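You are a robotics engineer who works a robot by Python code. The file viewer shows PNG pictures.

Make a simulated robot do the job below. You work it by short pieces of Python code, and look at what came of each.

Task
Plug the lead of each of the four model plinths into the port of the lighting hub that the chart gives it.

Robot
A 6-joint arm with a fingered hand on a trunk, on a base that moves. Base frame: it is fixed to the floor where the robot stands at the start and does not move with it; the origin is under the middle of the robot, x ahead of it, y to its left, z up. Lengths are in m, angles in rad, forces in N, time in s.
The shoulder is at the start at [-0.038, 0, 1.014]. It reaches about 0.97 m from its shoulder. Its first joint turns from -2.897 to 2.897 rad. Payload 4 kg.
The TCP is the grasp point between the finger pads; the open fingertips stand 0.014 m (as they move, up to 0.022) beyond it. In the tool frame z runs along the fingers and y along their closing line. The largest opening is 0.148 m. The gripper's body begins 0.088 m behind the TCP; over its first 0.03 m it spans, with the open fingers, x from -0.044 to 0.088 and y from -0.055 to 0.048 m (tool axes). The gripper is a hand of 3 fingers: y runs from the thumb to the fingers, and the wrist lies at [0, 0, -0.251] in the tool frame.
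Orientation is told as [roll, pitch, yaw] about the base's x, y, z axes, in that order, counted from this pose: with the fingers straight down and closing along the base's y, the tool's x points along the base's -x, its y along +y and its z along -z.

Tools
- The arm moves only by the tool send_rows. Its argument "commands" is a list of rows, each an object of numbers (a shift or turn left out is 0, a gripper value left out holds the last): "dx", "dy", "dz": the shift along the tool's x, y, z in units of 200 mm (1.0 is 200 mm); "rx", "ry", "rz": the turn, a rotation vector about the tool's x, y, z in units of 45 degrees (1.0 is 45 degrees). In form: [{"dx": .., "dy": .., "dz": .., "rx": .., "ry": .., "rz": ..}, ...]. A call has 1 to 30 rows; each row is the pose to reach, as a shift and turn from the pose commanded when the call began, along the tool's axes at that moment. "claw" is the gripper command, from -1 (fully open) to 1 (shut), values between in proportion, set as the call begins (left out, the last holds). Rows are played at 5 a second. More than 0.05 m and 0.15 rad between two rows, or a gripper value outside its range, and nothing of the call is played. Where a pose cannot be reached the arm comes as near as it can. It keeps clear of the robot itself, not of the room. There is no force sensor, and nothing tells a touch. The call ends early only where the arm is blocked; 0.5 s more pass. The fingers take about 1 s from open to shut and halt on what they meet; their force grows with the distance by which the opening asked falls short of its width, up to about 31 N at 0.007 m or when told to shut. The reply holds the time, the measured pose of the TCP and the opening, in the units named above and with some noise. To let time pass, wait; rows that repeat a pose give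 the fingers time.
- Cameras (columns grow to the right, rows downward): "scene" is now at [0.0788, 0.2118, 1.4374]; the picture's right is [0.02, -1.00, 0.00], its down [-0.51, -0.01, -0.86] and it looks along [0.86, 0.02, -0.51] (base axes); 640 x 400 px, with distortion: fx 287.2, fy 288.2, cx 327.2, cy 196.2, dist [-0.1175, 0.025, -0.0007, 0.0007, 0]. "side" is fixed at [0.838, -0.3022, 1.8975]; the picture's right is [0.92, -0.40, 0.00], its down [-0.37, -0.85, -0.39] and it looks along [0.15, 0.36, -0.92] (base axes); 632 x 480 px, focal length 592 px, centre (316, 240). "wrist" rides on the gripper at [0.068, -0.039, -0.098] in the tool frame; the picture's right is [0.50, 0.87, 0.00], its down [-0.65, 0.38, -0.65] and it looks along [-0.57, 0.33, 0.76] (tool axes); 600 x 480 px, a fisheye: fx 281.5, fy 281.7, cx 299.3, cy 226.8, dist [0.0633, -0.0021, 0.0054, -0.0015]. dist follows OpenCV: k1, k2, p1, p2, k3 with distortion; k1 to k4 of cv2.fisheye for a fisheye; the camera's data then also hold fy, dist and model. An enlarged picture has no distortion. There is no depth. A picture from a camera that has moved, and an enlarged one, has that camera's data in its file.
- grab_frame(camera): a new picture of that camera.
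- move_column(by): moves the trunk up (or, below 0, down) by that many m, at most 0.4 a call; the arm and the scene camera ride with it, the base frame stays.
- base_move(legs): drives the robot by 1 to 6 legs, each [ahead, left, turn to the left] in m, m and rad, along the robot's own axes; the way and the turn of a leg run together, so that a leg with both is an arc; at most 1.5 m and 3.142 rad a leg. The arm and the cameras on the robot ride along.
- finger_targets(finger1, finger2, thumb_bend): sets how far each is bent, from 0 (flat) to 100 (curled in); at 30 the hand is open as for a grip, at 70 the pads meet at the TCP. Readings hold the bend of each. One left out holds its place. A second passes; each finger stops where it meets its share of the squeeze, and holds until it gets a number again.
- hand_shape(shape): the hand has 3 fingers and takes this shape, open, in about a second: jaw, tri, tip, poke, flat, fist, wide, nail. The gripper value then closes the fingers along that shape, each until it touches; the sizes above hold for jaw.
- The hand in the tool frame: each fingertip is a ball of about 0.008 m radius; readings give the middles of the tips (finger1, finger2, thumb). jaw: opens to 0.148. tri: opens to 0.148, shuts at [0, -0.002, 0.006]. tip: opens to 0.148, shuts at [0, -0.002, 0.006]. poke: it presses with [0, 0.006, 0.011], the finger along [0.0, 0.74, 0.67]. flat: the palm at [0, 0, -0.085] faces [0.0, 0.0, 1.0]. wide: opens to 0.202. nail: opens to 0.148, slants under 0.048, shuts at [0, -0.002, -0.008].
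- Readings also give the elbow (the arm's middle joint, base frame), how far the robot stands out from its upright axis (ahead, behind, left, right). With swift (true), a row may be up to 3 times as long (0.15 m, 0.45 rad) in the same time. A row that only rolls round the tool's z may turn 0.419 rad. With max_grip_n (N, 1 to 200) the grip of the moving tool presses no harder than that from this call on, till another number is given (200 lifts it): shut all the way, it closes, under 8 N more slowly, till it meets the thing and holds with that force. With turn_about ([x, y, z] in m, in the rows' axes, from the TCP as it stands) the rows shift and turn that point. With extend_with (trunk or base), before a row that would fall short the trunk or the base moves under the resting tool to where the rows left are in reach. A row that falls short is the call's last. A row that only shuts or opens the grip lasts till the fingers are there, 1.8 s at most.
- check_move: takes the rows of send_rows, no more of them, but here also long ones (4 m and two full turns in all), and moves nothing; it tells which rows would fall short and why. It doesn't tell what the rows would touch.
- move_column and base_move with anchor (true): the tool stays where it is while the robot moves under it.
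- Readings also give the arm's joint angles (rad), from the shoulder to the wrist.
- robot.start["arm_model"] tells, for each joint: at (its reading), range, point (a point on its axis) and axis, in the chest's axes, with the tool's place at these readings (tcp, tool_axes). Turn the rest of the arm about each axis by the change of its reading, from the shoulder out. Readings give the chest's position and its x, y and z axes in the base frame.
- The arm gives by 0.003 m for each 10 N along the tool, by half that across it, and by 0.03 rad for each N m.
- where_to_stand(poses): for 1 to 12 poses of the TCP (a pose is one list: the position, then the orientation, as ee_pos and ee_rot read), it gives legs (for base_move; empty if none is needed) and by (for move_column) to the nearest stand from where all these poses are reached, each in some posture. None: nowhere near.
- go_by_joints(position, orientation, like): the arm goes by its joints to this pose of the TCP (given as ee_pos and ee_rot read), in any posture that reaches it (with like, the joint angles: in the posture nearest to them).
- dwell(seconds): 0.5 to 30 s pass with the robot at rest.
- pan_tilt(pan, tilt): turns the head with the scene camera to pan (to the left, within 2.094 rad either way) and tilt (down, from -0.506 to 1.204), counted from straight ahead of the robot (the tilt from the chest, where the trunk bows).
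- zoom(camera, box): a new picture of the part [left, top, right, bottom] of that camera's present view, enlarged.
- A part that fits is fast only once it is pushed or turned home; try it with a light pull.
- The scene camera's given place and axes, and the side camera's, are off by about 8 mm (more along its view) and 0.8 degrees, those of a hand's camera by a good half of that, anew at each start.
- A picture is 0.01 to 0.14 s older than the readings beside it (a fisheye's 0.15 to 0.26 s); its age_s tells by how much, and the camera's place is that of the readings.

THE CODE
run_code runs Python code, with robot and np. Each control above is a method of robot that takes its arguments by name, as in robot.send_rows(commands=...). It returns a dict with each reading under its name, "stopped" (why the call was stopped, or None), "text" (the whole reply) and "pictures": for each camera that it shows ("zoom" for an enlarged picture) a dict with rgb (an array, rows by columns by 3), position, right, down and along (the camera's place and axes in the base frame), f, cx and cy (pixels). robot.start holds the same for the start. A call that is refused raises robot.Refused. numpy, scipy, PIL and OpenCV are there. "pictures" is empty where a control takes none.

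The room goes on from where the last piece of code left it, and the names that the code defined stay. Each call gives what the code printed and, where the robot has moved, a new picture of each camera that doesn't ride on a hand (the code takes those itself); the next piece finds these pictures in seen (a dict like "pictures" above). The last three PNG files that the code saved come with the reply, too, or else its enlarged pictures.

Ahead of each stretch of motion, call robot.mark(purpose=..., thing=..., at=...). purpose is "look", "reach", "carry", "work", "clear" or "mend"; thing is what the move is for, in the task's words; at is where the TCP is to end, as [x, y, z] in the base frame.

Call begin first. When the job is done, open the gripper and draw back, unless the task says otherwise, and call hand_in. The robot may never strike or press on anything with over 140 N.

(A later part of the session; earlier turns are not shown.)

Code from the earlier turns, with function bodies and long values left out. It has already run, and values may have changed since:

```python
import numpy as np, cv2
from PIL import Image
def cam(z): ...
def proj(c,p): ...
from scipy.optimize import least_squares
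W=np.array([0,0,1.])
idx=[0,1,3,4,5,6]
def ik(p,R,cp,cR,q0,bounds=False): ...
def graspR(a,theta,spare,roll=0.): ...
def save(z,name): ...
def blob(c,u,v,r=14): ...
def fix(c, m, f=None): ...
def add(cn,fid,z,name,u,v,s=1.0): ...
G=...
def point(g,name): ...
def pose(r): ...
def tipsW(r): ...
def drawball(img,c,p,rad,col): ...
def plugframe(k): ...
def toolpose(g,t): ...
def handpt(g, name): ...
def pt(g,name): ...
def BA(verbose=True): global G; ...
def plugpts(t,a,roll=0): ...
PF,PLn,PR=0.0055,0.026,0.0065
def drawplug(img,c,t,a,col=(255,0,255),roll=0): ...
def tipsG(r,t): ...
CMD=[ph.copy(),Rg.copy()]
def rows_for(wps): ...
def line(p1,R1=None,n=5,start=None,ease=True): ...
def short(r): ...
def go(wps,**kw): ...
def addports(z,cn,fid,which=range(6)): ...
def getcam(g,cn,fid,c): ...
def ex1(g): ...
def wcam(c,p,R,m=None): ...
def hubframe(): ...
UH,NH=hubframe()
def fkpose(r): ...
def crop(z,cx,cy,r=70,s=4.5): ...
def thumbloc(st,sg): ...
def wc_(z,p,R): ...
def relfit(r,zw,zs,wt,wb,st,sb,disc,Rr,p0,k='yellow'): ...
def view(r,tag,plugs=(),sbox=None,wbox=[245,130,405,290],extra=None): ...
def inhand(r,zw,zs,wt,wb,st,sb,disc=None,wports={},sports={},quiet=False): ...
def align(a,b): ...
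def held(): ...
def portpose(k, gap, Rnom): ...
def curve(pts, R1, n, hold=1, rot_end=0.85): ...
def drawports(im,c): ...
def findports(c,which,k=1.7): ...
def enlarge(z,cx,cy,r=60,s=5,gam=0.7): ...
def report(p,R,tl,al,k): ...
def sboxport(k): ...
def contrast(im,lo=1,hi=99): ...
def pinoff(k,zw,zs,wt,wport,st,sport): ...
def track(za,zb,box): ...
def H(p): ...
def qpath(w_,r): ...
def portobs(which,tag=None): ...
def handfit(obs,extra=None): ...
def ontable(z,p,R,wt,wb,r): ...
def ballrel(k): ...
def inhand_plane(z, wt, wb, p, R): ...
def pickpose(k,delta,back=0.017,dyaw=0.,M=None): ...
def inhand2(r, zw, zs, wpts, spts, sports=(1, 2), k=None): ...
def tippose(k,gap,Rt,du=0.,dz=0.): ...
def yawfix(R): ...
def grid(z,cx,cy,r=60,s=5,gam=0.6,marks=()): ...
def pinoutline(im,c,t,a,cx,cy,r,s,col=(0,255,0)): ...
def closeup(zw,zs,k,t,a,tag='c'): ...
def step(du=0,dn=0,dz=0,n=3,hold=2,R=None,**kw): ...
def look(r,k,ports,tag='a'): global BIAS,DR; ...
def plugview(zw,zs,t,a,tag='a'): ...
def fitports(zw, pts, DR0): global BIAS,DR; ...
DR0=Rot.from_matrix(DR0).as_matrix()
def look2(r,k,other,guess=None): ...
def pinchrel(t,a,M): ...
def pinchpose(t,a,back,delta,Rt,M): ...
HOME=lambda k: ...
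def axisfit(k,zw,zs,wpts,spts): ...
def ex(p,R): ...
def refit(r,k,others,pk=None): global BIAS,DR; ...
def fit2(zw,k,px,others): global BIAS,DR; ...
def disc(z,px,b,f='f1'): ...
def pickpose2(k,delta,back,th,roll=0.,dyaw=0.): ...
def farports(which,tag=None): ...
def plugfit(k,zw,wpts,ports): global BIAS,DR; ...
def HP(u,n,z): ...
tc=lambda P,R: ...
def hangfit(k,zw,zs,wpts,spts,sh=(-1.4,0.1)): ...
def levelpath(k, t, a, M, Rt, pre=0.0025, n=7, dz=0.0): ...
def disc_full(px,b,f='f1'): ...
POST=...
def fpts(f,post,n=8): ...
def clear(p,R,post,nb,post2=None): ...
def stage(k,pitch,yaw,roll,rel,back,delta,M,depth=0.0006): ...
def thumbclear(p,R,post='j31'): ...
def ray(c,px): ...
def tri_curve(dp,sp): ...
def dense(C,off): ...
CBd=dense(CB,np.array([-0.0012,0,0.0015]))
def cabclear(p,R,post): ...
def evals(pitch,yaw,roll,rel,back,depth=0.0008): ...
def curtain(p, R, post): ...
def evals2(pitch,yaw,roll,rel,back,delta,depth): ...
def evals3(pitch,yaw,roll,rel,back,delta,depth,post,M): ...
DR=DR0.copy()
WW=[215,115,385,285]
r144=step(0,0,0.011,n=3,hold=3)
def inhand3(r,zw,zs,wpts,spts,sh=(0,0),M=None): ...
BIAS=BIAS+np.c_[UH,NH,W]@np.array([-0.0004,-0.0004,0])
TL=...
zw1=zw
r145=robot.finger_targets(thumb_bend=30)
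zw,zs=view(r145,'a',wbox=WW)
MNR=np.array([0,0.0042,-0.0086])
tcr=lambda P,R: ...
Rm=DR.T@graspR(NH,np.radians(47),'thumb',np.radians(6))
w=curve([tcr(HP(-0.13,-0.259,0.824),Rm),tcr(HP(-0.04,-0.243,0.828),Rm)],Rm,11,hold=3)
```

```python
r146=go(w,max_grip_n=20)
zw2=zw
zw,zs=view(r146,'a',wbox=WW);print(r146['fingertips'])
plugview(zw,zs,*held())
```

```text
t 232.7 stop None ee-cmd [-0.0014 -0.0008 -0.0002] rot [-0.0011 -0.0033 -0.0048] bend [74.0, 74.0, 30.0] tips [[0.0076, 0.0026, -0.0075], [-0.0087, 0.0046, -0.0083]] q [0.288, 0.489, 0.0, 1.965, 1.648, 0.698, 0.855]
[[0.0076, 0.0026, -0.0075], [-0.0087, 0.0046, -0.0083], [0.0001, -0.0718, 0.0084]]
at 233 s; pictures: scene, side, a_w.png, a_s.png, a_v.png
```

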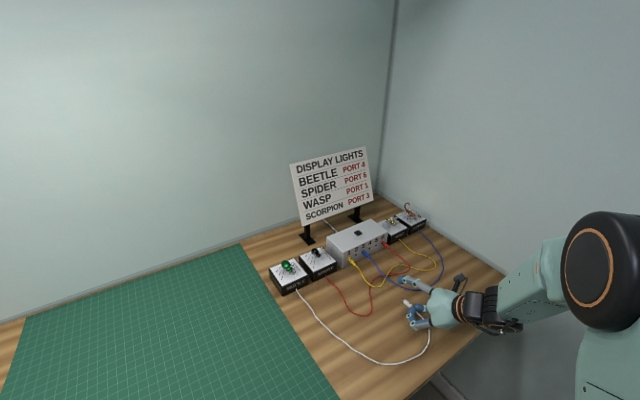

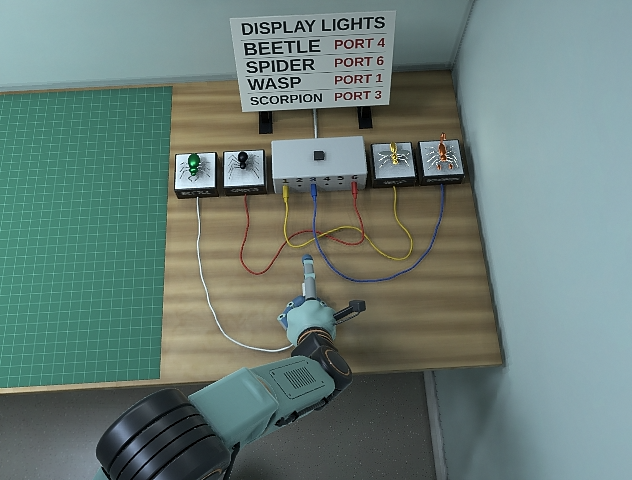

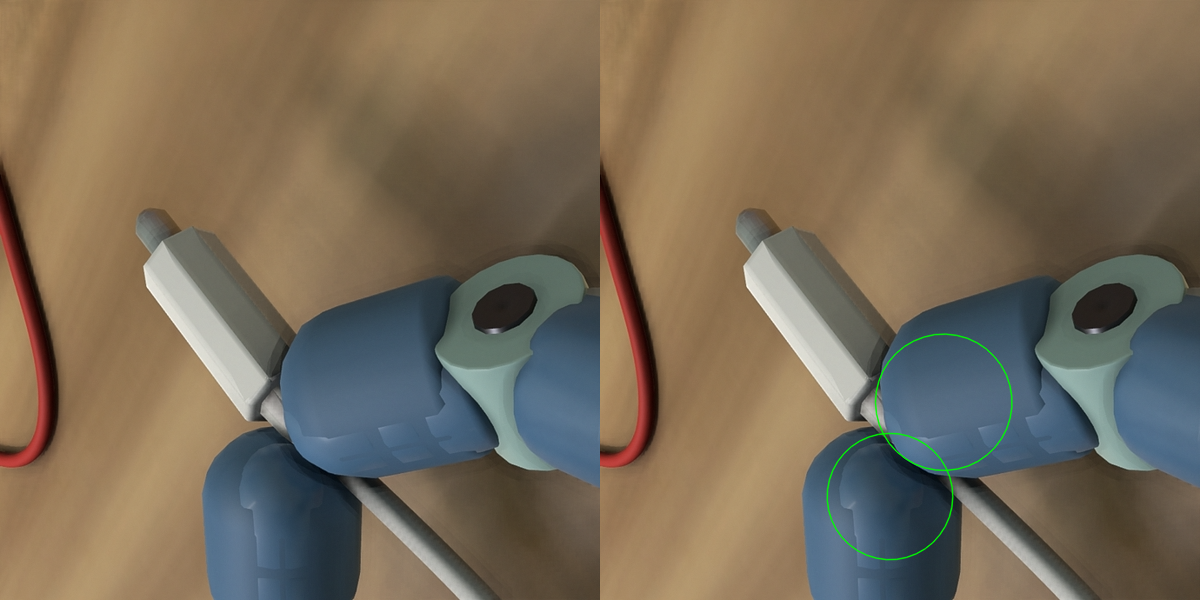

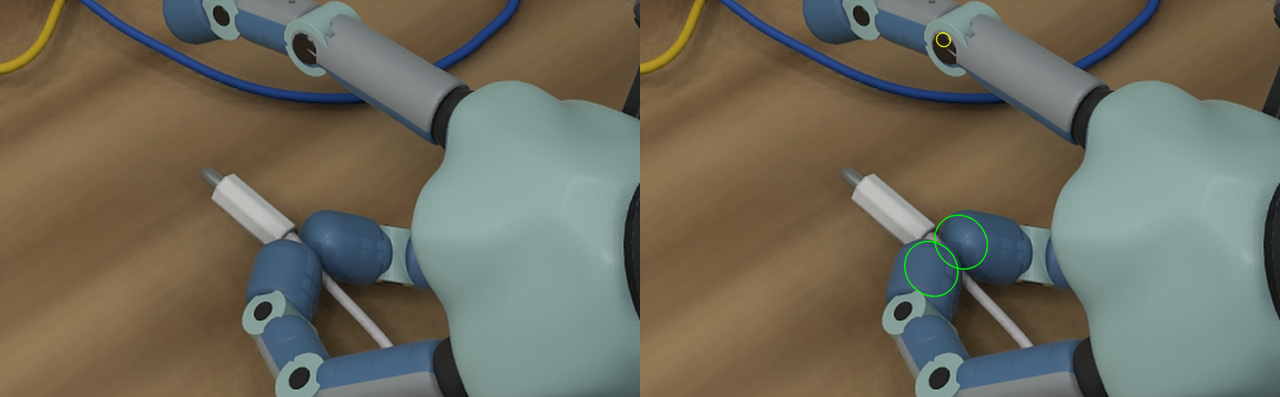

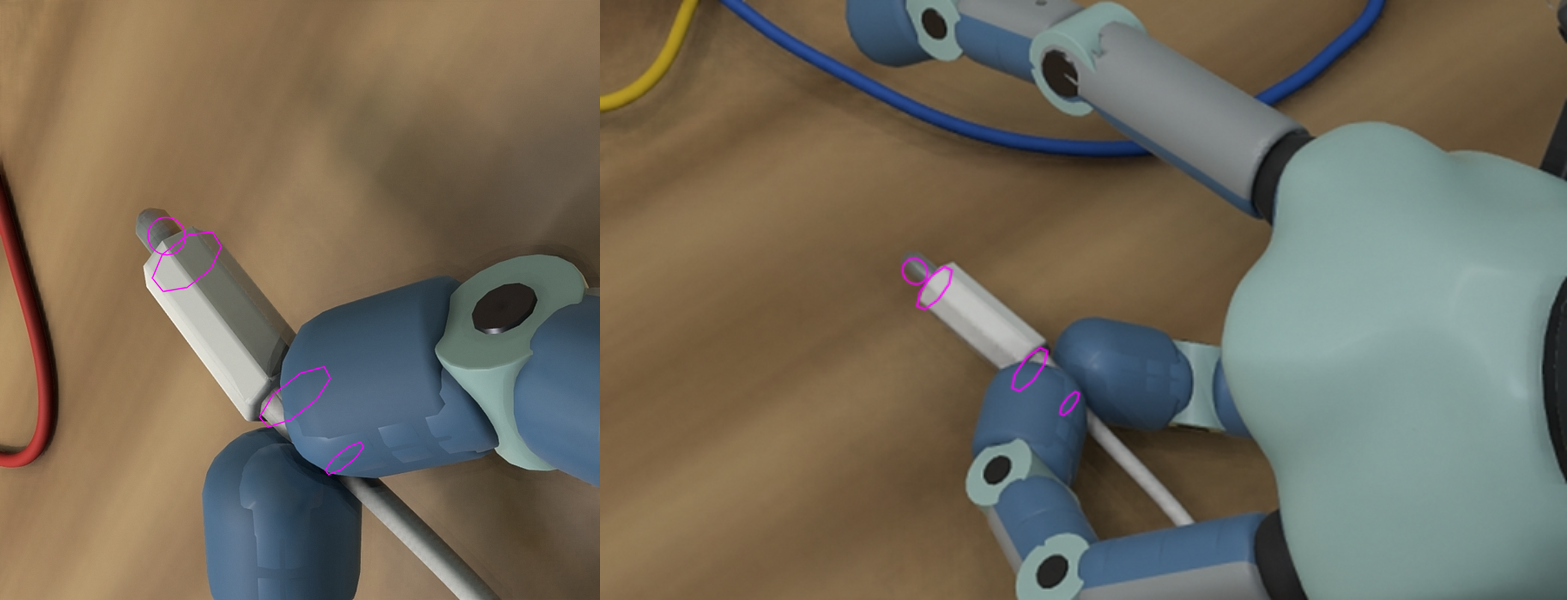

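```python
Image.fromarray(np.hstack([grid(zw,180,250,60,5,1.0),grid(zs,250,205,50,6,0.9)])).save('g.png')
POST['j30c']=[(0.0718,0.0084),(0.068,-0.0135),(0.0660,-0.0475),(0.034,-0.093)]
Rf=graspR(NH,np.radians(50),'thumb',np.radians(24));Rc=DR.T@Rf
pts=[tcr(HP(-0.005,-0.225,0.834),Rc),tcr(HP(0.016,-0.185,0.846),Rc),tcr(HP(0.018,-0.14,0.850),Rc),tcr(HP(0.0175,-0.10,0.845),Rc)]
w=curve(pts,Rc,14,hold=3,rot_end=0.9)
cp=np.array(r146['chest position']);cR=np.array(r146['chest axes']).T;q=np.array(r146['joint angles'])
for p,R in w[:14]:
    P,Rr=p+BIAS,DR@R;q,e=ik(p,R,cp,cR,q);c=clear(P,Rr,'nailr',[3,6]);cb=curtain(P,Rr,'nailr');tip=H(P+Rr@TL)
    print(np.round(H(P+Rr@MNR),3),'bench %.1f cb %.1f cr %.1f'%(1000*c['bench'],1000*cb[0],1000*cb[1]),'tip',np.round(tip,3),'to blue %.1f'%(1000*np.linalg.norm(CBd-tip,axis=1).min()),thumbclear(P,Rr,'j30c'),np.round(q[idx],2))
```

```text
[-0.036 -0.242  0.829] bench 11.9 cb 90.1 cr 150.9 tip [-0.038 -0.201  0.824] to blue 61.8 (np.float64(169.6), np.float64(204.6)) [0.3  0.5  1.94 1.62 0.71 0.88]
[-0.028 -0.239  0.83 ] bench 12.5 cb 84.5 cr 144.3 tip [-0.03  -0.199  0.825] to blue 55.4 (np.float64(166.9), np.float64(201.2)) [0.31 0.52 1.91 1.58 0.73 0.93]
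[-0.018 -0.234  0.831] bench 13.7 cb 77.0 cr 135.1 tip [-0.02  -0.194  0.827] to blue 47.1 (np.float64(162.2), np.float64(196.1)) [0.32 0.54 1.86 1.53 0.75 1.  ]
[-0.007 -0.227  0.834] bench 15.4 cb 68.4 cr 124.0 tip [-0.009 -0.186  0.83 ] to blue 38.9 (np.float64(155.2), np.float64(189.0)) [0.32 0.56 1.8  1.48 0.77 1.07]
[ 0.002 -0.216  0.838] bench 18.3 cb 58.9 cr 110.8 tip [ 0.    -0.176  0.834] to blue 32.6 (np.float64(145.3), np.float64(178.9)) [0.33 0.59 1.73 1.44 0.8  1.16]
[ 0.011 -0.202  0.842] bench 22.3 cb 48.9 cr 94.6 tip [ 0.009 -0.161  0.839] to blue 32.5 (np.float64(131.4), np.float64(165.0)) [0.32 0.62 1.65 1.39 0.83 1.25]
[ 0.016 -0.185  0.846] bench 25.1 cb 40.7 cr 78.8 tip [ 0.014 -0.145  0.843] to blue 37.8 (np.float64(116.0), np.float64(149.9)) [0.31 0.65 1.57 1.36 0.85 1.34]
[ 0.017 -0.168  0.848] bench 26.3 cb 35.4 cr 64.6 tip [ 0.015 -0.128  0.846] to blue 41.5 (np.float64(100.2), np.float64(134.2)) [0.3  0.68 1.51 1.33 0.87 1.42]
[ 0.018 -0.151  0.85 ] bench 26.9 cb 34.2 cr 51.7 tip [ 0.016 -0.111  0.847] to blue 43.8 (np.float64(84.3), np.float64(118.4)) [0.28 0.72 1.44 1.32 0.89 1.49]
[ 0.018 -0.136  0.85 ] bench 26.3 cb 32.6 cr 41.9 tip [ 0.016 -0.095  0.848] to blue 42.9 (np.float64(69.6), np.float64(104.0)) [0.27 0.75 1.37 1.3  0.91 1.55]
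[ 0.018 -0.123  0.849] bench 24.6 cb 29.7 cr 34.2 tip [ 0.016 -0.082  0.847] to blue 39.8 (np.float64(56.7), np.float64(91.4)) [0.25 0.78 1.32 1.29 0.93 1.6 ]
[ 0.018 -0.112  0.847] bench 22.7 cb 26.7 cr 27.7 tip [ 0.016 -0.071  0.846] to blue 36.4 (np.float64(46.1), np.float64(81.0)) [0.24 0.81 1.27 1.29 0.93 1.64]
[ 0.018 -0.104  0.846] bench 21.2 cb 24.0 cr 23.1 tip [ 0.015 -0.063  0.844] to blue 34.0 (np.float64(38.4), np.float64(73.5)) [0.23 0.82 1.24 1.28 0.92 1.65]
[ 0.017 -0.1    0.845] bench 20.4 cb 22.4 cr 20.7 tip [ 0.015 -0.059  0.843] to blue 32.9 (np.float64(34.5), np.float64(69.6)) [0.23 0.83 1.23 1.28 0.92 1.66]
at 233 s; pictures: g.png
```

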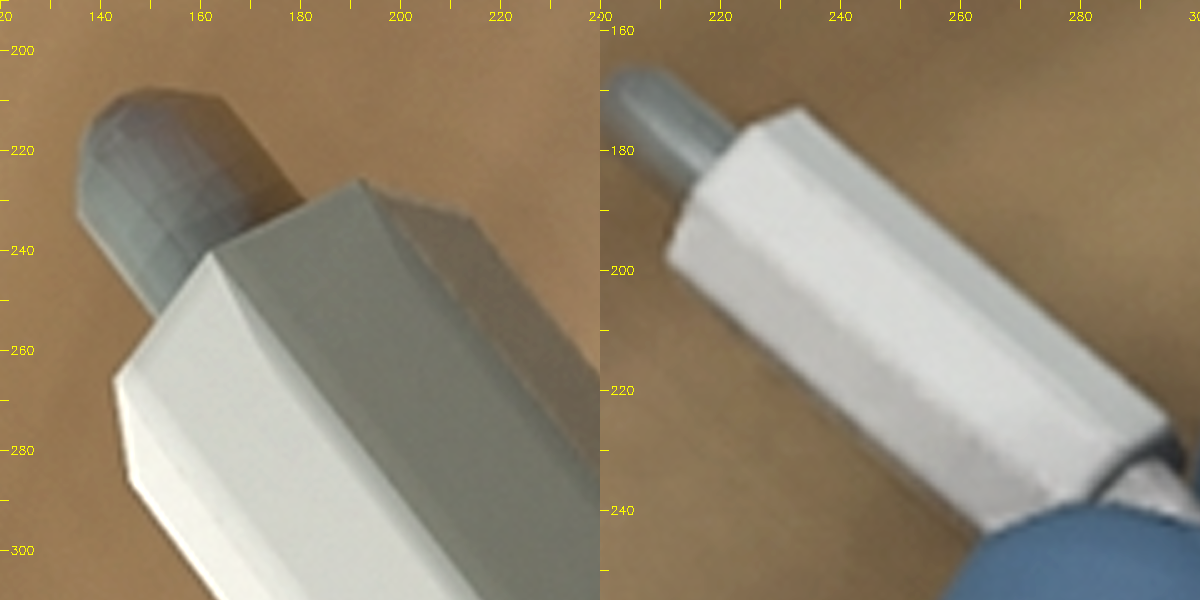

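```python
pts=[tcr(HP(-0.005,-0.225,0.831),Rc),tcr(HP(0.016,-0.185,0.838),Rc),tcr(HP(0.018,-0.14,0.841),Rc),tcr(HP(0.0175,-0.095,0.840),Rc)]
w=curve(pts,Rc,14,hold=3,rot_end=0.9)
r147=go(w);print(r147['fingertips'])
DR=DR0.copy();ob=portobs([2,4,5],'a');p_,R_=handfit(ob);BIAS=p_-CMD[0];DR=R_@CMD[1].T;print('bias',BIAS@np.c_[UH,NH,W])
zw,zs=view(r147,'a',[held()],wbox=WW,sbox=[345,232,417,277],extra=drawports)
plugview(zw,zs,*held())
```

```text
t 236.2 stop None ee-cmd [ 0.0001 -0.0012  0.0018] rot [ 0.0044 -0.0012 -0.0046] bend [74.0, 74.0, 30.0] tips [[0.0076, 0.0026, -0.0075], [-0.0087, 0.0046, -0.0083]] q [0.222, 0.84, 0.0, 1.215, 1.281, 0.915, 1.669]
[[0.0076, 0.0026, -0.0075], [-0.0087, 0.0046, -0.0083], [0.0001, -0.0718, 0.0084]]
hand shift (u,n,z) [ 0.0014 -0.0005  0.0015] +- [0.0002 0.0005 0.0003] rot [ 0.0001 -0.      0.0001] res [-0.   0.   0.1  0.1 -0.1 -0.1]
bias [ 0.0006  0.0006 -0.001 ]
at 236 s; pictures: scene, side, a_w.png, a_s.png, a_v.png
```

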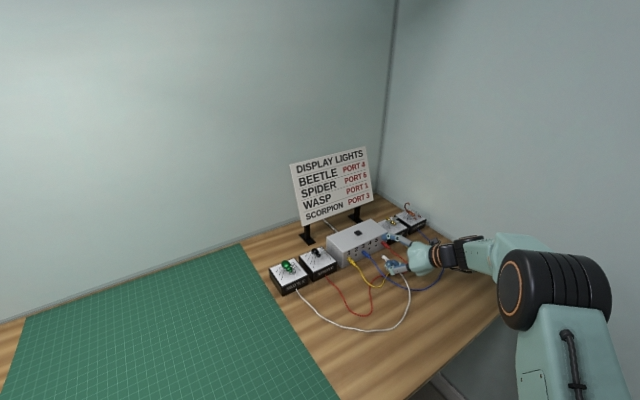

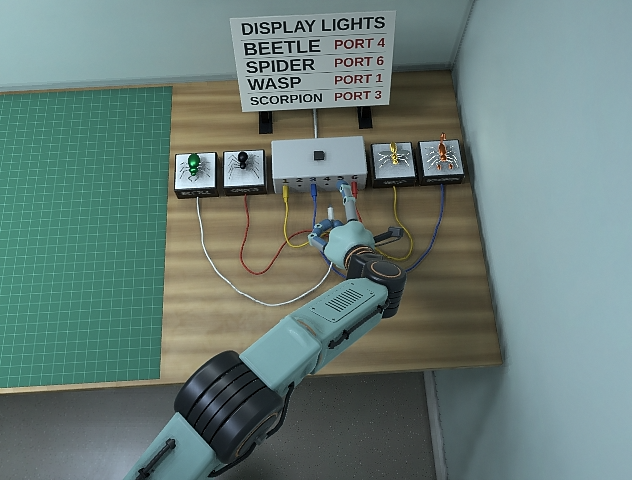

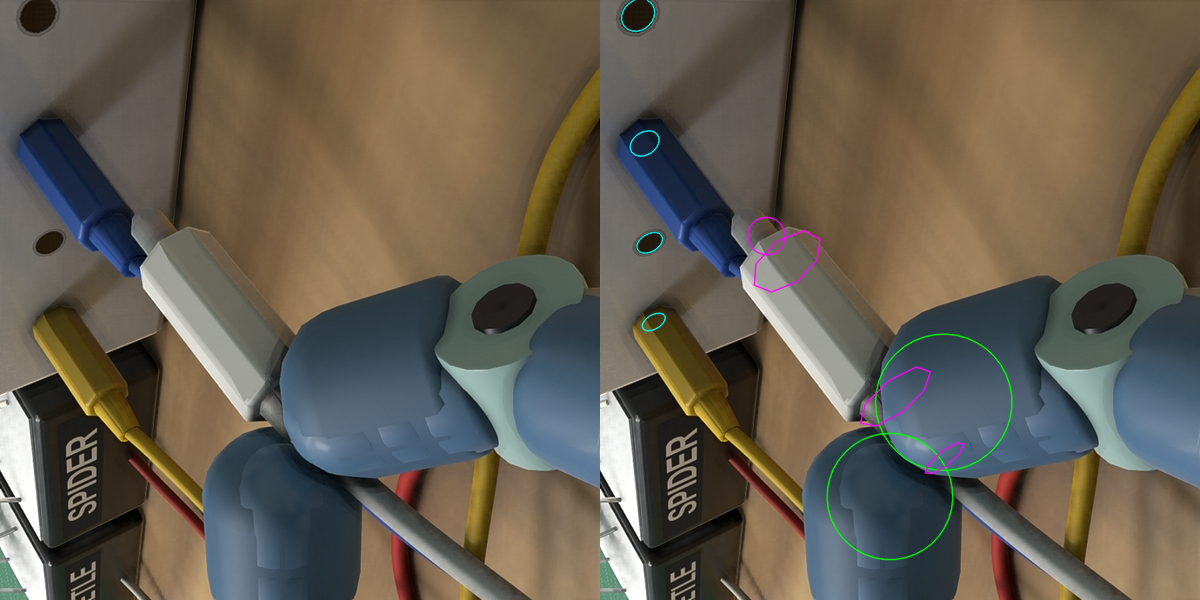

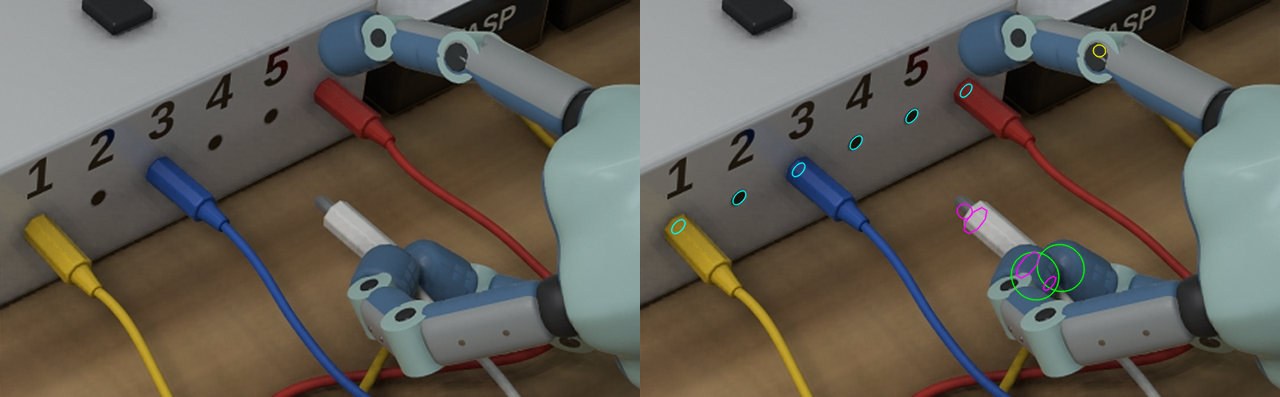

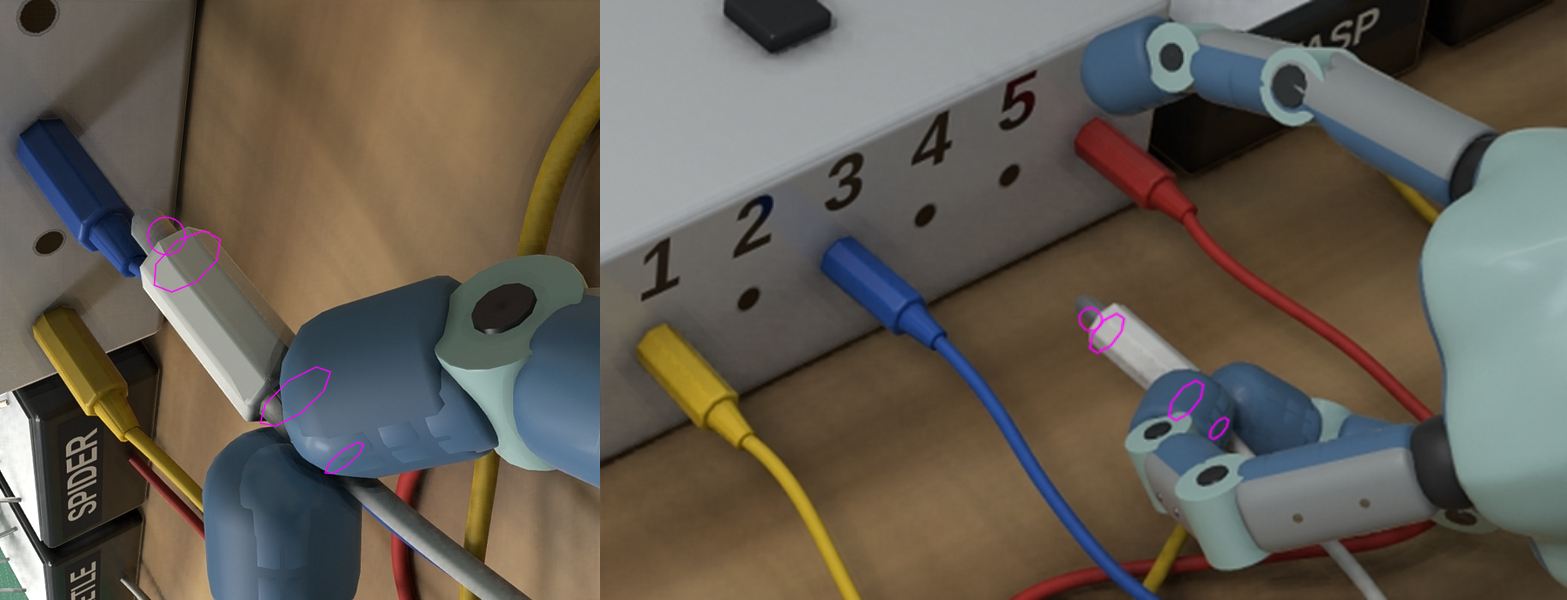

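```python
zs=robot.zoom(camera='scene',box=[360,238,408,278]);cs=getcam(G,'scene','sc1',cam(zs))
zd=robot.zoom(camera='side',box=[300,175,360,235]);cd=getcam(G,'side','side',cam(zd))
t,a=held();x=proj(cs,t-0.012*a);y=proj(cd,t-0.012*a);print(x,y,cam(zs)['rgb'].shape,cam(zd)['rgb'].shape)
print([proj(cs,point(G,f'p{i}')) for i in (4,5)],[blob(cs,*proj(cs,point(G,f'p{i}')),r=18) for i in (4,5)])
print([proj(cd,point(G,f'p{i}')) for i in (4,)],[blob(cd,*proj(cd,point(G,f'p{i}')),r=16) for i in (4,)])
Image.fromarray(np.hstack([grid(zw,175,250,60,5,1.0),grid(zw,265,385,60,5,0.8)])).save('g.png')
Image.fromarray(np.hstack([grid(zs,round(x[0]),round(x[1]),75,4,0.9),grid(zd,round(y[0]),round(y[1]),75,4,0.9)])).save('h.png')
save(zd,'d.png')
```

```text
[323.9141 201.4544] [320.7132 297.557 ] (397, 640, 3) (480, 632, 3)
[array([174.6661, 101.2973]), array([237.6034,  71.5576])] [(np.float64(173.5039446596852), np.float64(101.42736583681769)), (np.float64(236.49236155148284), np.float64(71.5688843934574))]
[array([290.7173,  73.739 ])] [(np.float64(290.87568034858657), np.float64(73.98880041557476))]
at 236 s; pictures: g.png, h.png, d.png
```

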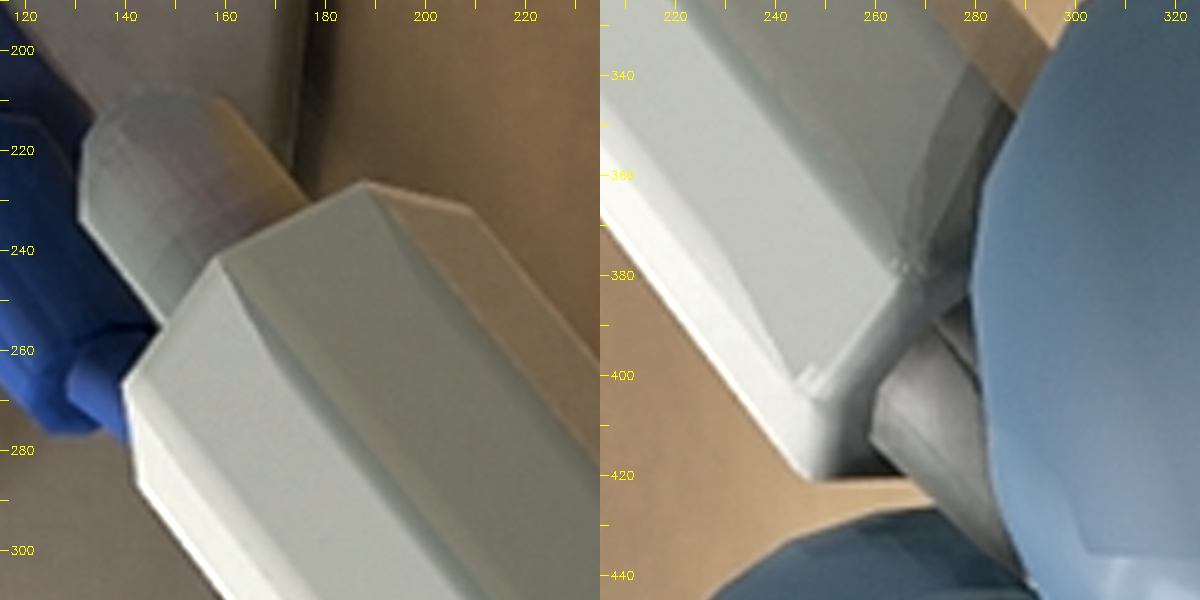

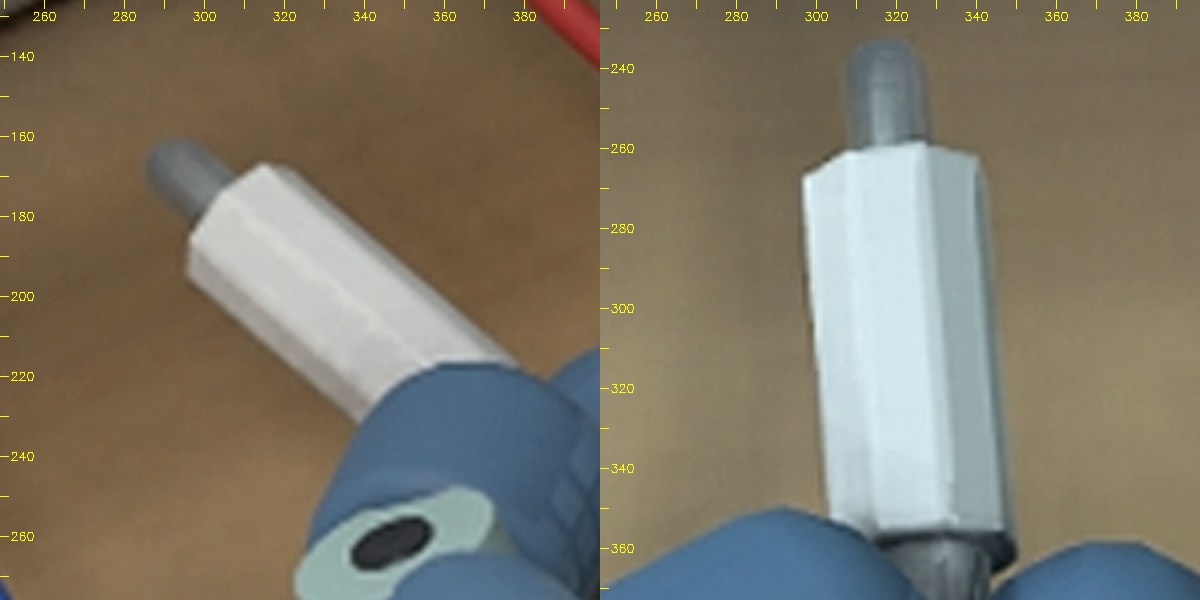

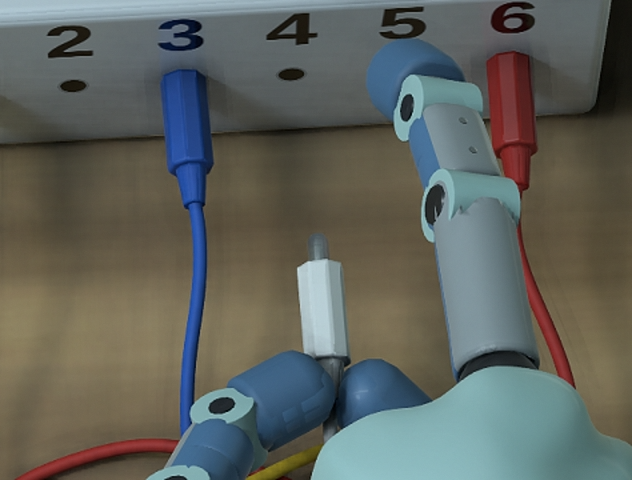

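```python
def fit3(r,obs,lines=(),quiet=False):
    # obs: (camera, shift, distance behind the pin's centre, pixel, sigma); lines: (camera, shift, pixel on the axis, sigma)
    p,R=CMD[0]+BIAS,DR@CMD[1];t0=p+R@TL
    un=lambda x:(t0+x[:3],np.cos(x[4])*(np.cos(x[3])*NH-np.sin(x[3])*UH)+np.sin(x[4])*W)
    def f(x):
        t,a=un(x);o=[]
        for c,sh,d,px,s in obs: o+=list((proj(c,t-d*a)+sh-np.array(px))/s)
        for c,sh,px,s in lines:
            A,B=proj(c,t)+sh,proj(c,t-0.03*a)+sh;e=(B-A)/np.linalg.norm(B-A);v=np.array(px)-A;o.append((e[0]*v[1]-e[1]*v[0])/s)
        return np.array(o)
    s=least_squares(f,np.zeros(5),x_scale=0.001);t,a=un(s.x);C=np.sqrt(np.diag(np.linalg.inv(s.jac.T@s.jac)))
    TL_,AL_=R.T@(t-p),R.T@a;sd=np.array([1.,0,0]);sd-=AL_*(sd@AL_);sd/=np.linalg.norm(sd);up=np.cross(sd,AL_)
    print('yaw %.1f pitch %.1f'%tuple(np.degrees(s.x[3:5])),'+-',np.round(np.degrees(C[3:5]),1),'rel %.1f'%np.degrees(np.arctan2(AL_[2],-AL_[1])),'res',np.round(s.fun,1))
    print('   tip to port 4 (u,n,z)',np.round((t+0.0025*a-point(G,'p4'))@np.c_[UH,NH,W],4))
    for tp in r['fingertips'][:2]:
        d=np.array(tp)-(TL_-PF*AL_);print('    ball: right %.4f fwd %.4f up %.4f'%(d@sd,d@AL_,d@up))
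    return TL_,AL_
cw=wc_(zw,CMD[0]+BIAS,DR@CMD[1]);z0=np.zeros(2);ss=np.array([-1.1,0.1]);sd_=np.array([0.2,0.2])
TL,AL=fit3(r147,[(cw,z0,-0.0013,(145.3,221.8),2),(cw,z0,0.0055,(175.8,259),2),(cw,z0,0.0308,(282,391.3),3),(cs,ss,-0.0013,(292.5,168.5),1.2),(cs,ss,0.0055,(308.5,181.8),1),(cd,sd_,-0.0013,(317.3,239),1.2),(cd,sd_,0.0055,(319.5,266.5),1),(cd,sd_,0.0308,(327.2,363.5),1)],[(cs,ss,(358.5,224),0.7)])
print(TL,AL)
t,a=held()
i1=cw['rgb'].copy();drawplug(i1,cw,t,a);i2=cs['rgb'].copy();drawplug(i2,cs,t,a);i3=cd['rgb'].copy();drawplug(i3,cd,t,a)
Image.fromarray(np.hstack([i1[100:580],cv2.resize(i2,(774,480)),i3])).save('v.png')
```

```text
yaw 0.7 pitch 2.4 +- [0.5 0.6] rel 48.1 res [ 0.1  2.2 -2.  -0.4 -1.1 -0.6  0.5  0.6 -0.5  0.5  1.1  2.7  1.3  0.6
  1.6 -2.9 -2.6]
   tip to port 4 (u,n,z) [ 0.0033 -0.0513  0.009 ]
    ball: right 0.0080 fwd -0.0344 up 0.0023
    ball: right -0.0084 fwd -0.0359 up 0.0014
[-0.0015 -0.0222  0.0236] [-0.0273 -0.668   0.7437]
at 236 s; pictures: none, as the robot has not moved
```

```python
Image.fromarray(np.hstack([i1[100:580],cv2.resize(i2,(774,480)),i3])).resize((1500,359)).save('a_v.png')
def plugpose(k,depth,roll,pitch=0.,yaw=0.,du=0.,dz=0.):
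    # hand pose that puts the held plug's tip `depth` into port k, the hand rolled by `roll` about the plug
    a=np.cos(np.radians(pitch))*(np.cos(np.radians(yaw))*NH-np.sin(np.radians(yaw))*UH)+np.sin(np.radians(pitch))*W
    R=graspR(a,np.arctan2(AL[2],-AL[1]),'thumb',np.radians(roll));R=align(R@AL,a)@R
    t=point(G,f'p{k}')+(depth-0.0025)*a+du*UH+dz*W
    return t-R@TL,R
for pitch in (0,2,4):
  for roll in (16,20,24):
    o=[]
    for depth in (0,0.004):
        P,Rr=plugpose(4,depth,roll,pitch,1.5);c=clear(P,Rr,'nailr',[3,6]);cb=curtain(P,Rr,'nailr')
        o.append('top %.1f btn %.1f nb3 %.1f cb %.1f cr %.1f bench %.1f'%(*thumbclear(P,Rr,'j30c'),1000*c['nb3'],1000*cb[0],1000*cb[1],1000*c['bench']))
    print(pitch,roll,' | '.join(o))
# thumb tip by the side and scene pictures
p,R=CMD[0]+BIAS,DR@CMD[1];th=p+R@np.array(r147['fingertips'][2]);print(H(th),proj(cd,th),proj(cs,th))
```

```text
0 16 top -0.1 btn 15.0 nb3 7.1 cb -3.0 cr 7.2 bench 13.5 | top -0.1 btn 12.7 nb3 3.6 cb -3.6 cr 6.0 bench 13.5
0 20 top -1.2 btn 17.4 nb3 7.6 cb -1.2 cr 7.0 bench 11.8 | top -1.2 btn 15.4 nb3 4.2 cb -1.8 cr 6.1 bench 11.8
0 24 top -2.6 btn 19.9 nb3 8.2 cb 0.7 cr 7.6 bench 10.2 | top -2.6 btn 18.0 nb3 5.0 cb 0.1 cr 6.7 bench 10.2
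2 16 top 0.6 btn 16.1 nb3 6.9 cb -4.6 cr 6.6 bench 11.6 | top 0.7 btn 13.6 nb3 3.3 cb -5.1 cr 5.6 bench 11.7
2 20 top -0.6 btn 18.4 nb3 7.3 cb -2.8 cr 6.9 bench 9.9 | top -0.4 btn 16.1 nb3 3.8 cb -3.4 cr 6.0 bench 10.0
2 24 top -1.9 btn 20.7 nb3 7.8 cb -1.0 cr 7.5 bench 8.3 | top -1.8 btn 18.7 nb3 4.5 cb -1.5 cr 6.6 bench 8.4
4 16 top 1.2 btn 17.3 nb3 6.8 cb -6.1 cr 6.4 bench 9.7 | top 1.5 btn 14.6 nb3 3.2 cb -6.4 cr 5.5 bench 10.0
4 20 top 0.0 btn 19.4 nb3 7.1 cb -4.4 cr 6.8 bench 8.0 | top 0.3 btn 17.0 nb3 3.6 cb -4.8 cr 5.8 bench 8.3
4 24 top -1.3 btn 21.6 nb3 7.6 cb -2.6 cr 7.5 bench 6.3 | top -1.0 btn 19.4 nb3 4.2 cb -3.0 cr 6.4 bench 6.6
[ 0.0382 -0.0336  0.8846] [402.5104  91.0899] [317.3659   9.031 ]
at 236 s; pictures: a_v.png
```

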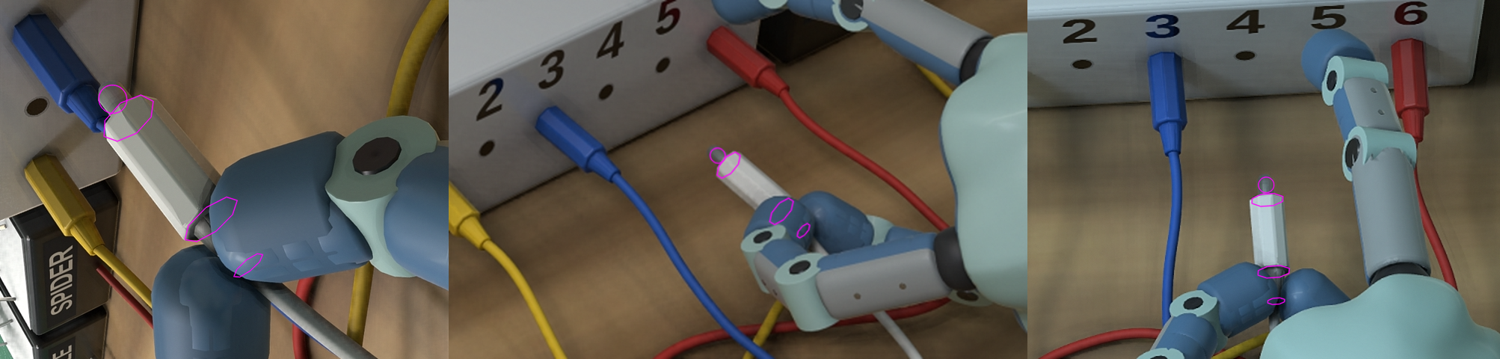

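```python
P1,Rr=plugpose(4,-0.0045,22,1.0,1.5);Pm,_=plugpose(4,-0.026,22,1.0,1.5,du=0.001,dz=0.0065)
w=curve([Pm-BIAS,P1-BIAS],DR.T@Rr,9,hold=3,rot_end=0.6)
r148=go(w,max_grip_n=200);print(r148['fingertips'])
DR=DR0.copy();ob=portobs([2,5],'a');p_,R_=handfit(ob);BIAS=p_-CMD[0];DR=R_@CMD[1].T;print('bias',BIAS@np.c_[UH,NH,W])
zw,zs=view(r148,'a',[held()],sbox=sboxport(4),wbox=WW,extra=drawports)
zd=robot.zoom(camera='side',box=[305,165,355,215]);cd=getcam(G,'side','side',cam(zd))
closeup(zw,zs,4,*held())
t,a=held();print('model tip',(t+0.0025*a-point(G,'p4'))@np.c_[UH,NH,W])
def triview(tag='a'):
    t,a=held();cw=wc_(zw,CMD[0]+BIAS,DR@CMD[1]);cs=getcam(G,'scene','sc1',cam(zs))
    Image.fromarray(np.hstack([cv2.resize(cw['rgb'],(480,480)),cv2.resize(cs['rgb'],(774,480))[:,130:],cd['rgb'][:,80:560]])).save(tag+'_v.png')
triview()
```

```text
t 238.7 stop None ee-cmd [0.0004 0.0001 0.0002] rot [ 0.0034 -0.0023  0.0003] bend [74.0, 74.0, 23.0] tips [[0.0076, 0.0026, -0.0075], [-0.0087, 0.0046, -0.0083]] q [0.161, 0.941, 0.0, 1.002, 1.168, 0.89, 1.82]
[[0.0076, 0.0026, -0.0075], [-0.0087, 0.0046, -0.0083], [-0.0009, -0.0822, 0.0056]]
hand shift (u,n,z) [-0.0005 -0.0004 -0.0005] +- [0.0002 0.0005 0.0003] rot [-0.0007 -0.0017  0.0012] res [ 0.4  0.  -0.2 -0. ]
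bias [ 0.0001  0.0002 -0.0014]
pred t [150.4852 232.202 ] port [120.2665 196.1595]
pred t [274.9751 225.6663] port [260.5277 210.4248]
model tip [-0.0005 -0.0049 -0.0006]
at 239 s; pictures: scene, side, c_w.png, c_s.png, a_v.png
```

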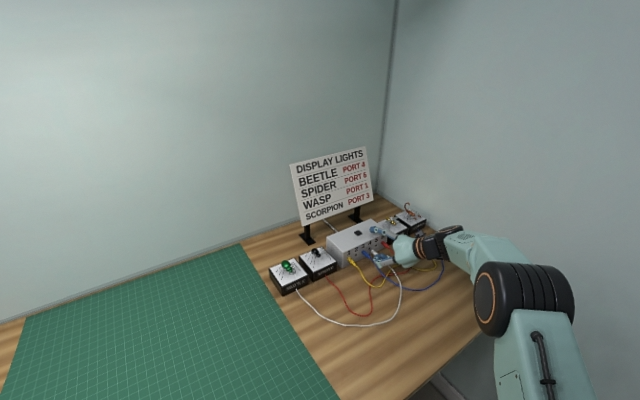

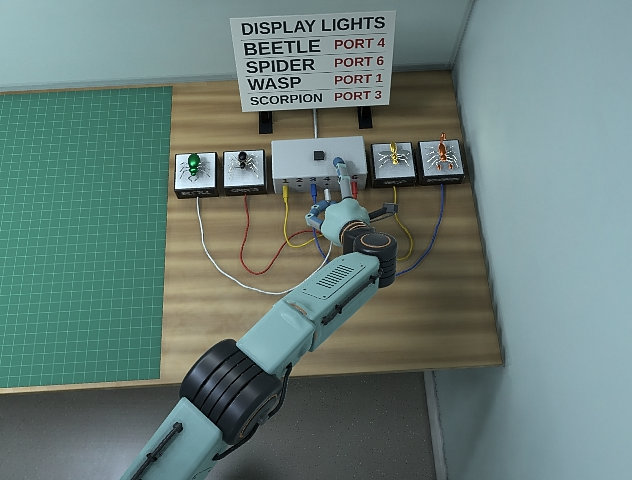

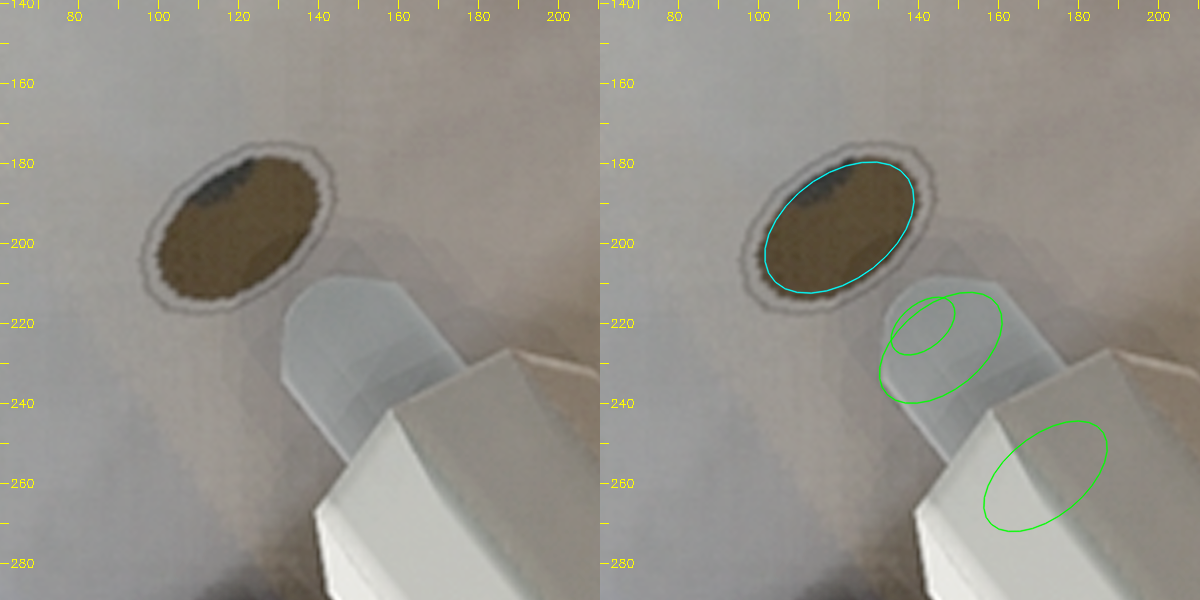

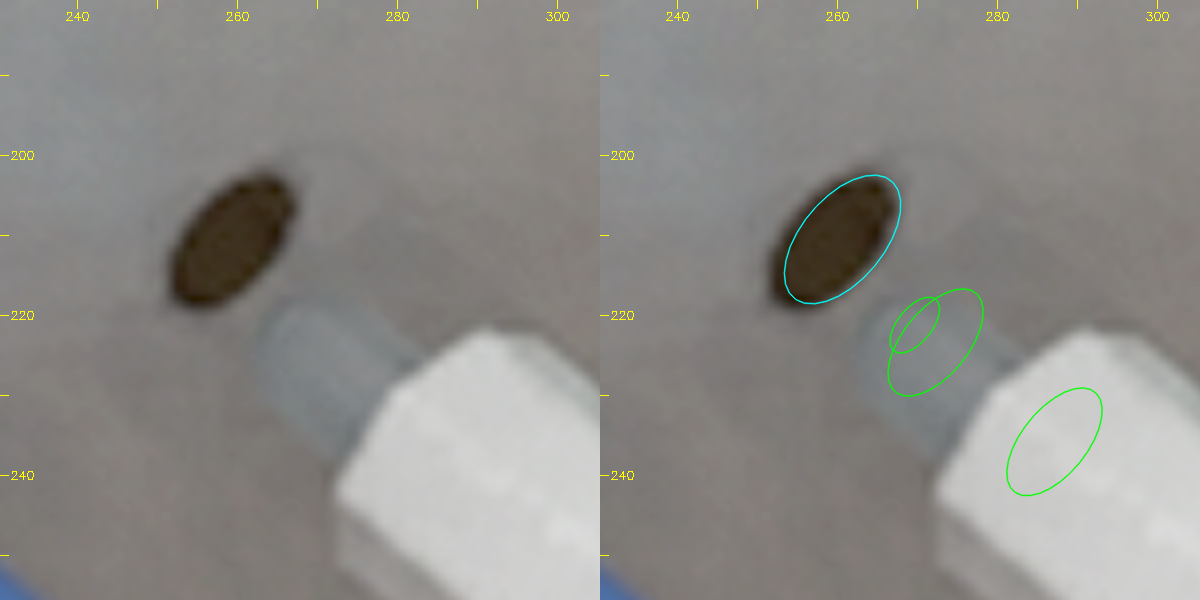

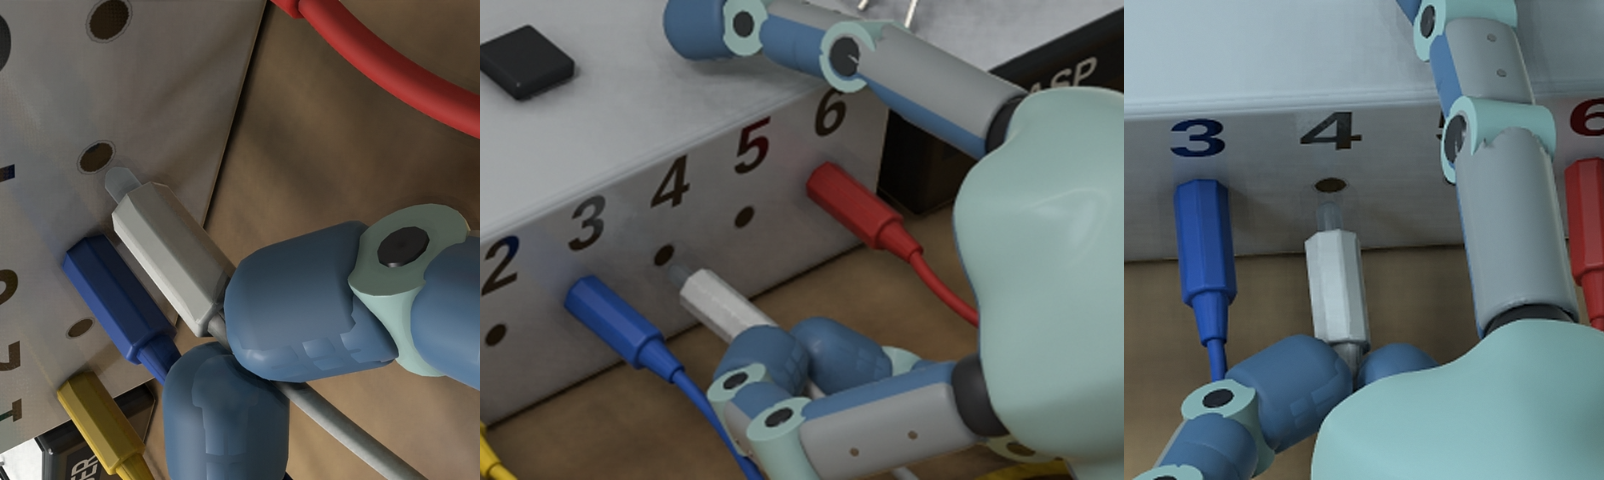

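```python
Image.fromarray(np.hstack([grid(zd,287,215,50,6,0.8),grid(zd,297,325,50,6,0.9)])).save('g.png')
x=pinoff(4,zw,zs,(145.3,221.8),(120,196.2),(270,224.5),(259.4,210.7))
print(proj(cd,point(G,'p4')),[proj(cd,point(G,'p4')-d*NH) for d in (0.005,0.012,0.038)])
```

```text
pin end to port: u -0.0006 z -0.0011 gap scene 0.0033 gap wrist 0.0028 +- [0.0003 0.0003 0.0002 0.0003]
[285.6608 184.4868] [array([287.2097, 205.2218]), array([289.3865, 234.3604]), array([297.5564, 343.7241])]
at 239 s; pictures: g.png
```

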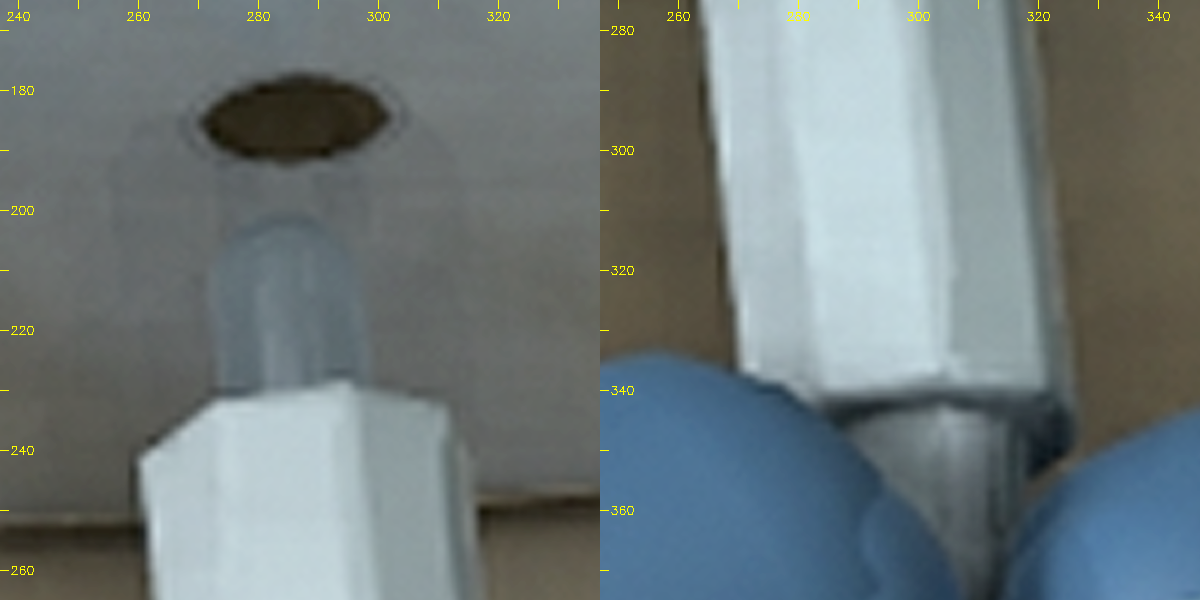

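```python
robot.mark(purpose='work',thing='beetle lead plug (white) into port 4',at=[float(x) for x in CMD[0]+0.018*NH])
def look4(r):
    global DR,BIAS,zw,zs,zd,cd
    DR=DR0.copy();ob=portobs([2,5]);p_,R_=handfit(ob);BIAS=p_-CMD[0];DR=R_@CMD[1].T;print('bias',BIAS@np.c_[UH,NH,W])
    zw=robot.zoom(camera='wrist',box=WW);zs=robot.zoom(camera='scene',box=sboxport(4))
    zd=robot.zoom(camera='side',box=[305,165,355,215]);cd=getcam(G,'side','side',cam(zd))
    t,a=held();print('model tip',(t+0.0025*a-point(G,'p4'))@np.c_[UH,NH,W],'tips',r['fingertips'])
    cw=wc_(zw,CMD[0]+BIAS,DR@CMD[1]);x=proj(cw,point(G,'p4')-0.004*NH)
    Image.fromarray(np.hstack([grid(zw,round(x[0]),round(x[1]),62.5,4,0.7),grid(zs,270,218,31.25,8,0.7),grid(zd,287,205,50,5,0.8)])).save('c.png')
    print('port px',proj(cw,point(G,'p4')));triview()
r149=step(0.0007,0.0036,0.0011,n=3,hold=3)
look4(r149)
```

```text
t 240.0 stop None ee-cmd [0.001  0.0003 0.0001] rot [ 0.0034 -0.0023  0.0023] bend [74.0, 74.0, 23.0] tips [[0.0076, 0.0026, -0.0075], [-0.0087, 0.0046, -0.0083]] q [0.157, 0.951, 0.0, 0.976, 1.155, 0.892, 1.84]
hand shift (u,n,z) [-0.0001  0.0009  0.0002] +- [0.0002 0.0005 0.0003] rot [-0.0007 -0.0021  0.0015] res [ 0.5  0.  -0.3 -0. ]
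bias [-0.0001  0.0011 -0.0012]
model tip [ 0.0001 -0.0004  0.0007] tips [[0.0076, 0.0026, -0.0075], [-0.0087, 0.0046, -0.0083], [-0.0009, -0.0822, 0.0056]]
port px [144.0371 217.6089]
at 240 s; pictures: scene, side, c.png, a_v.png
```

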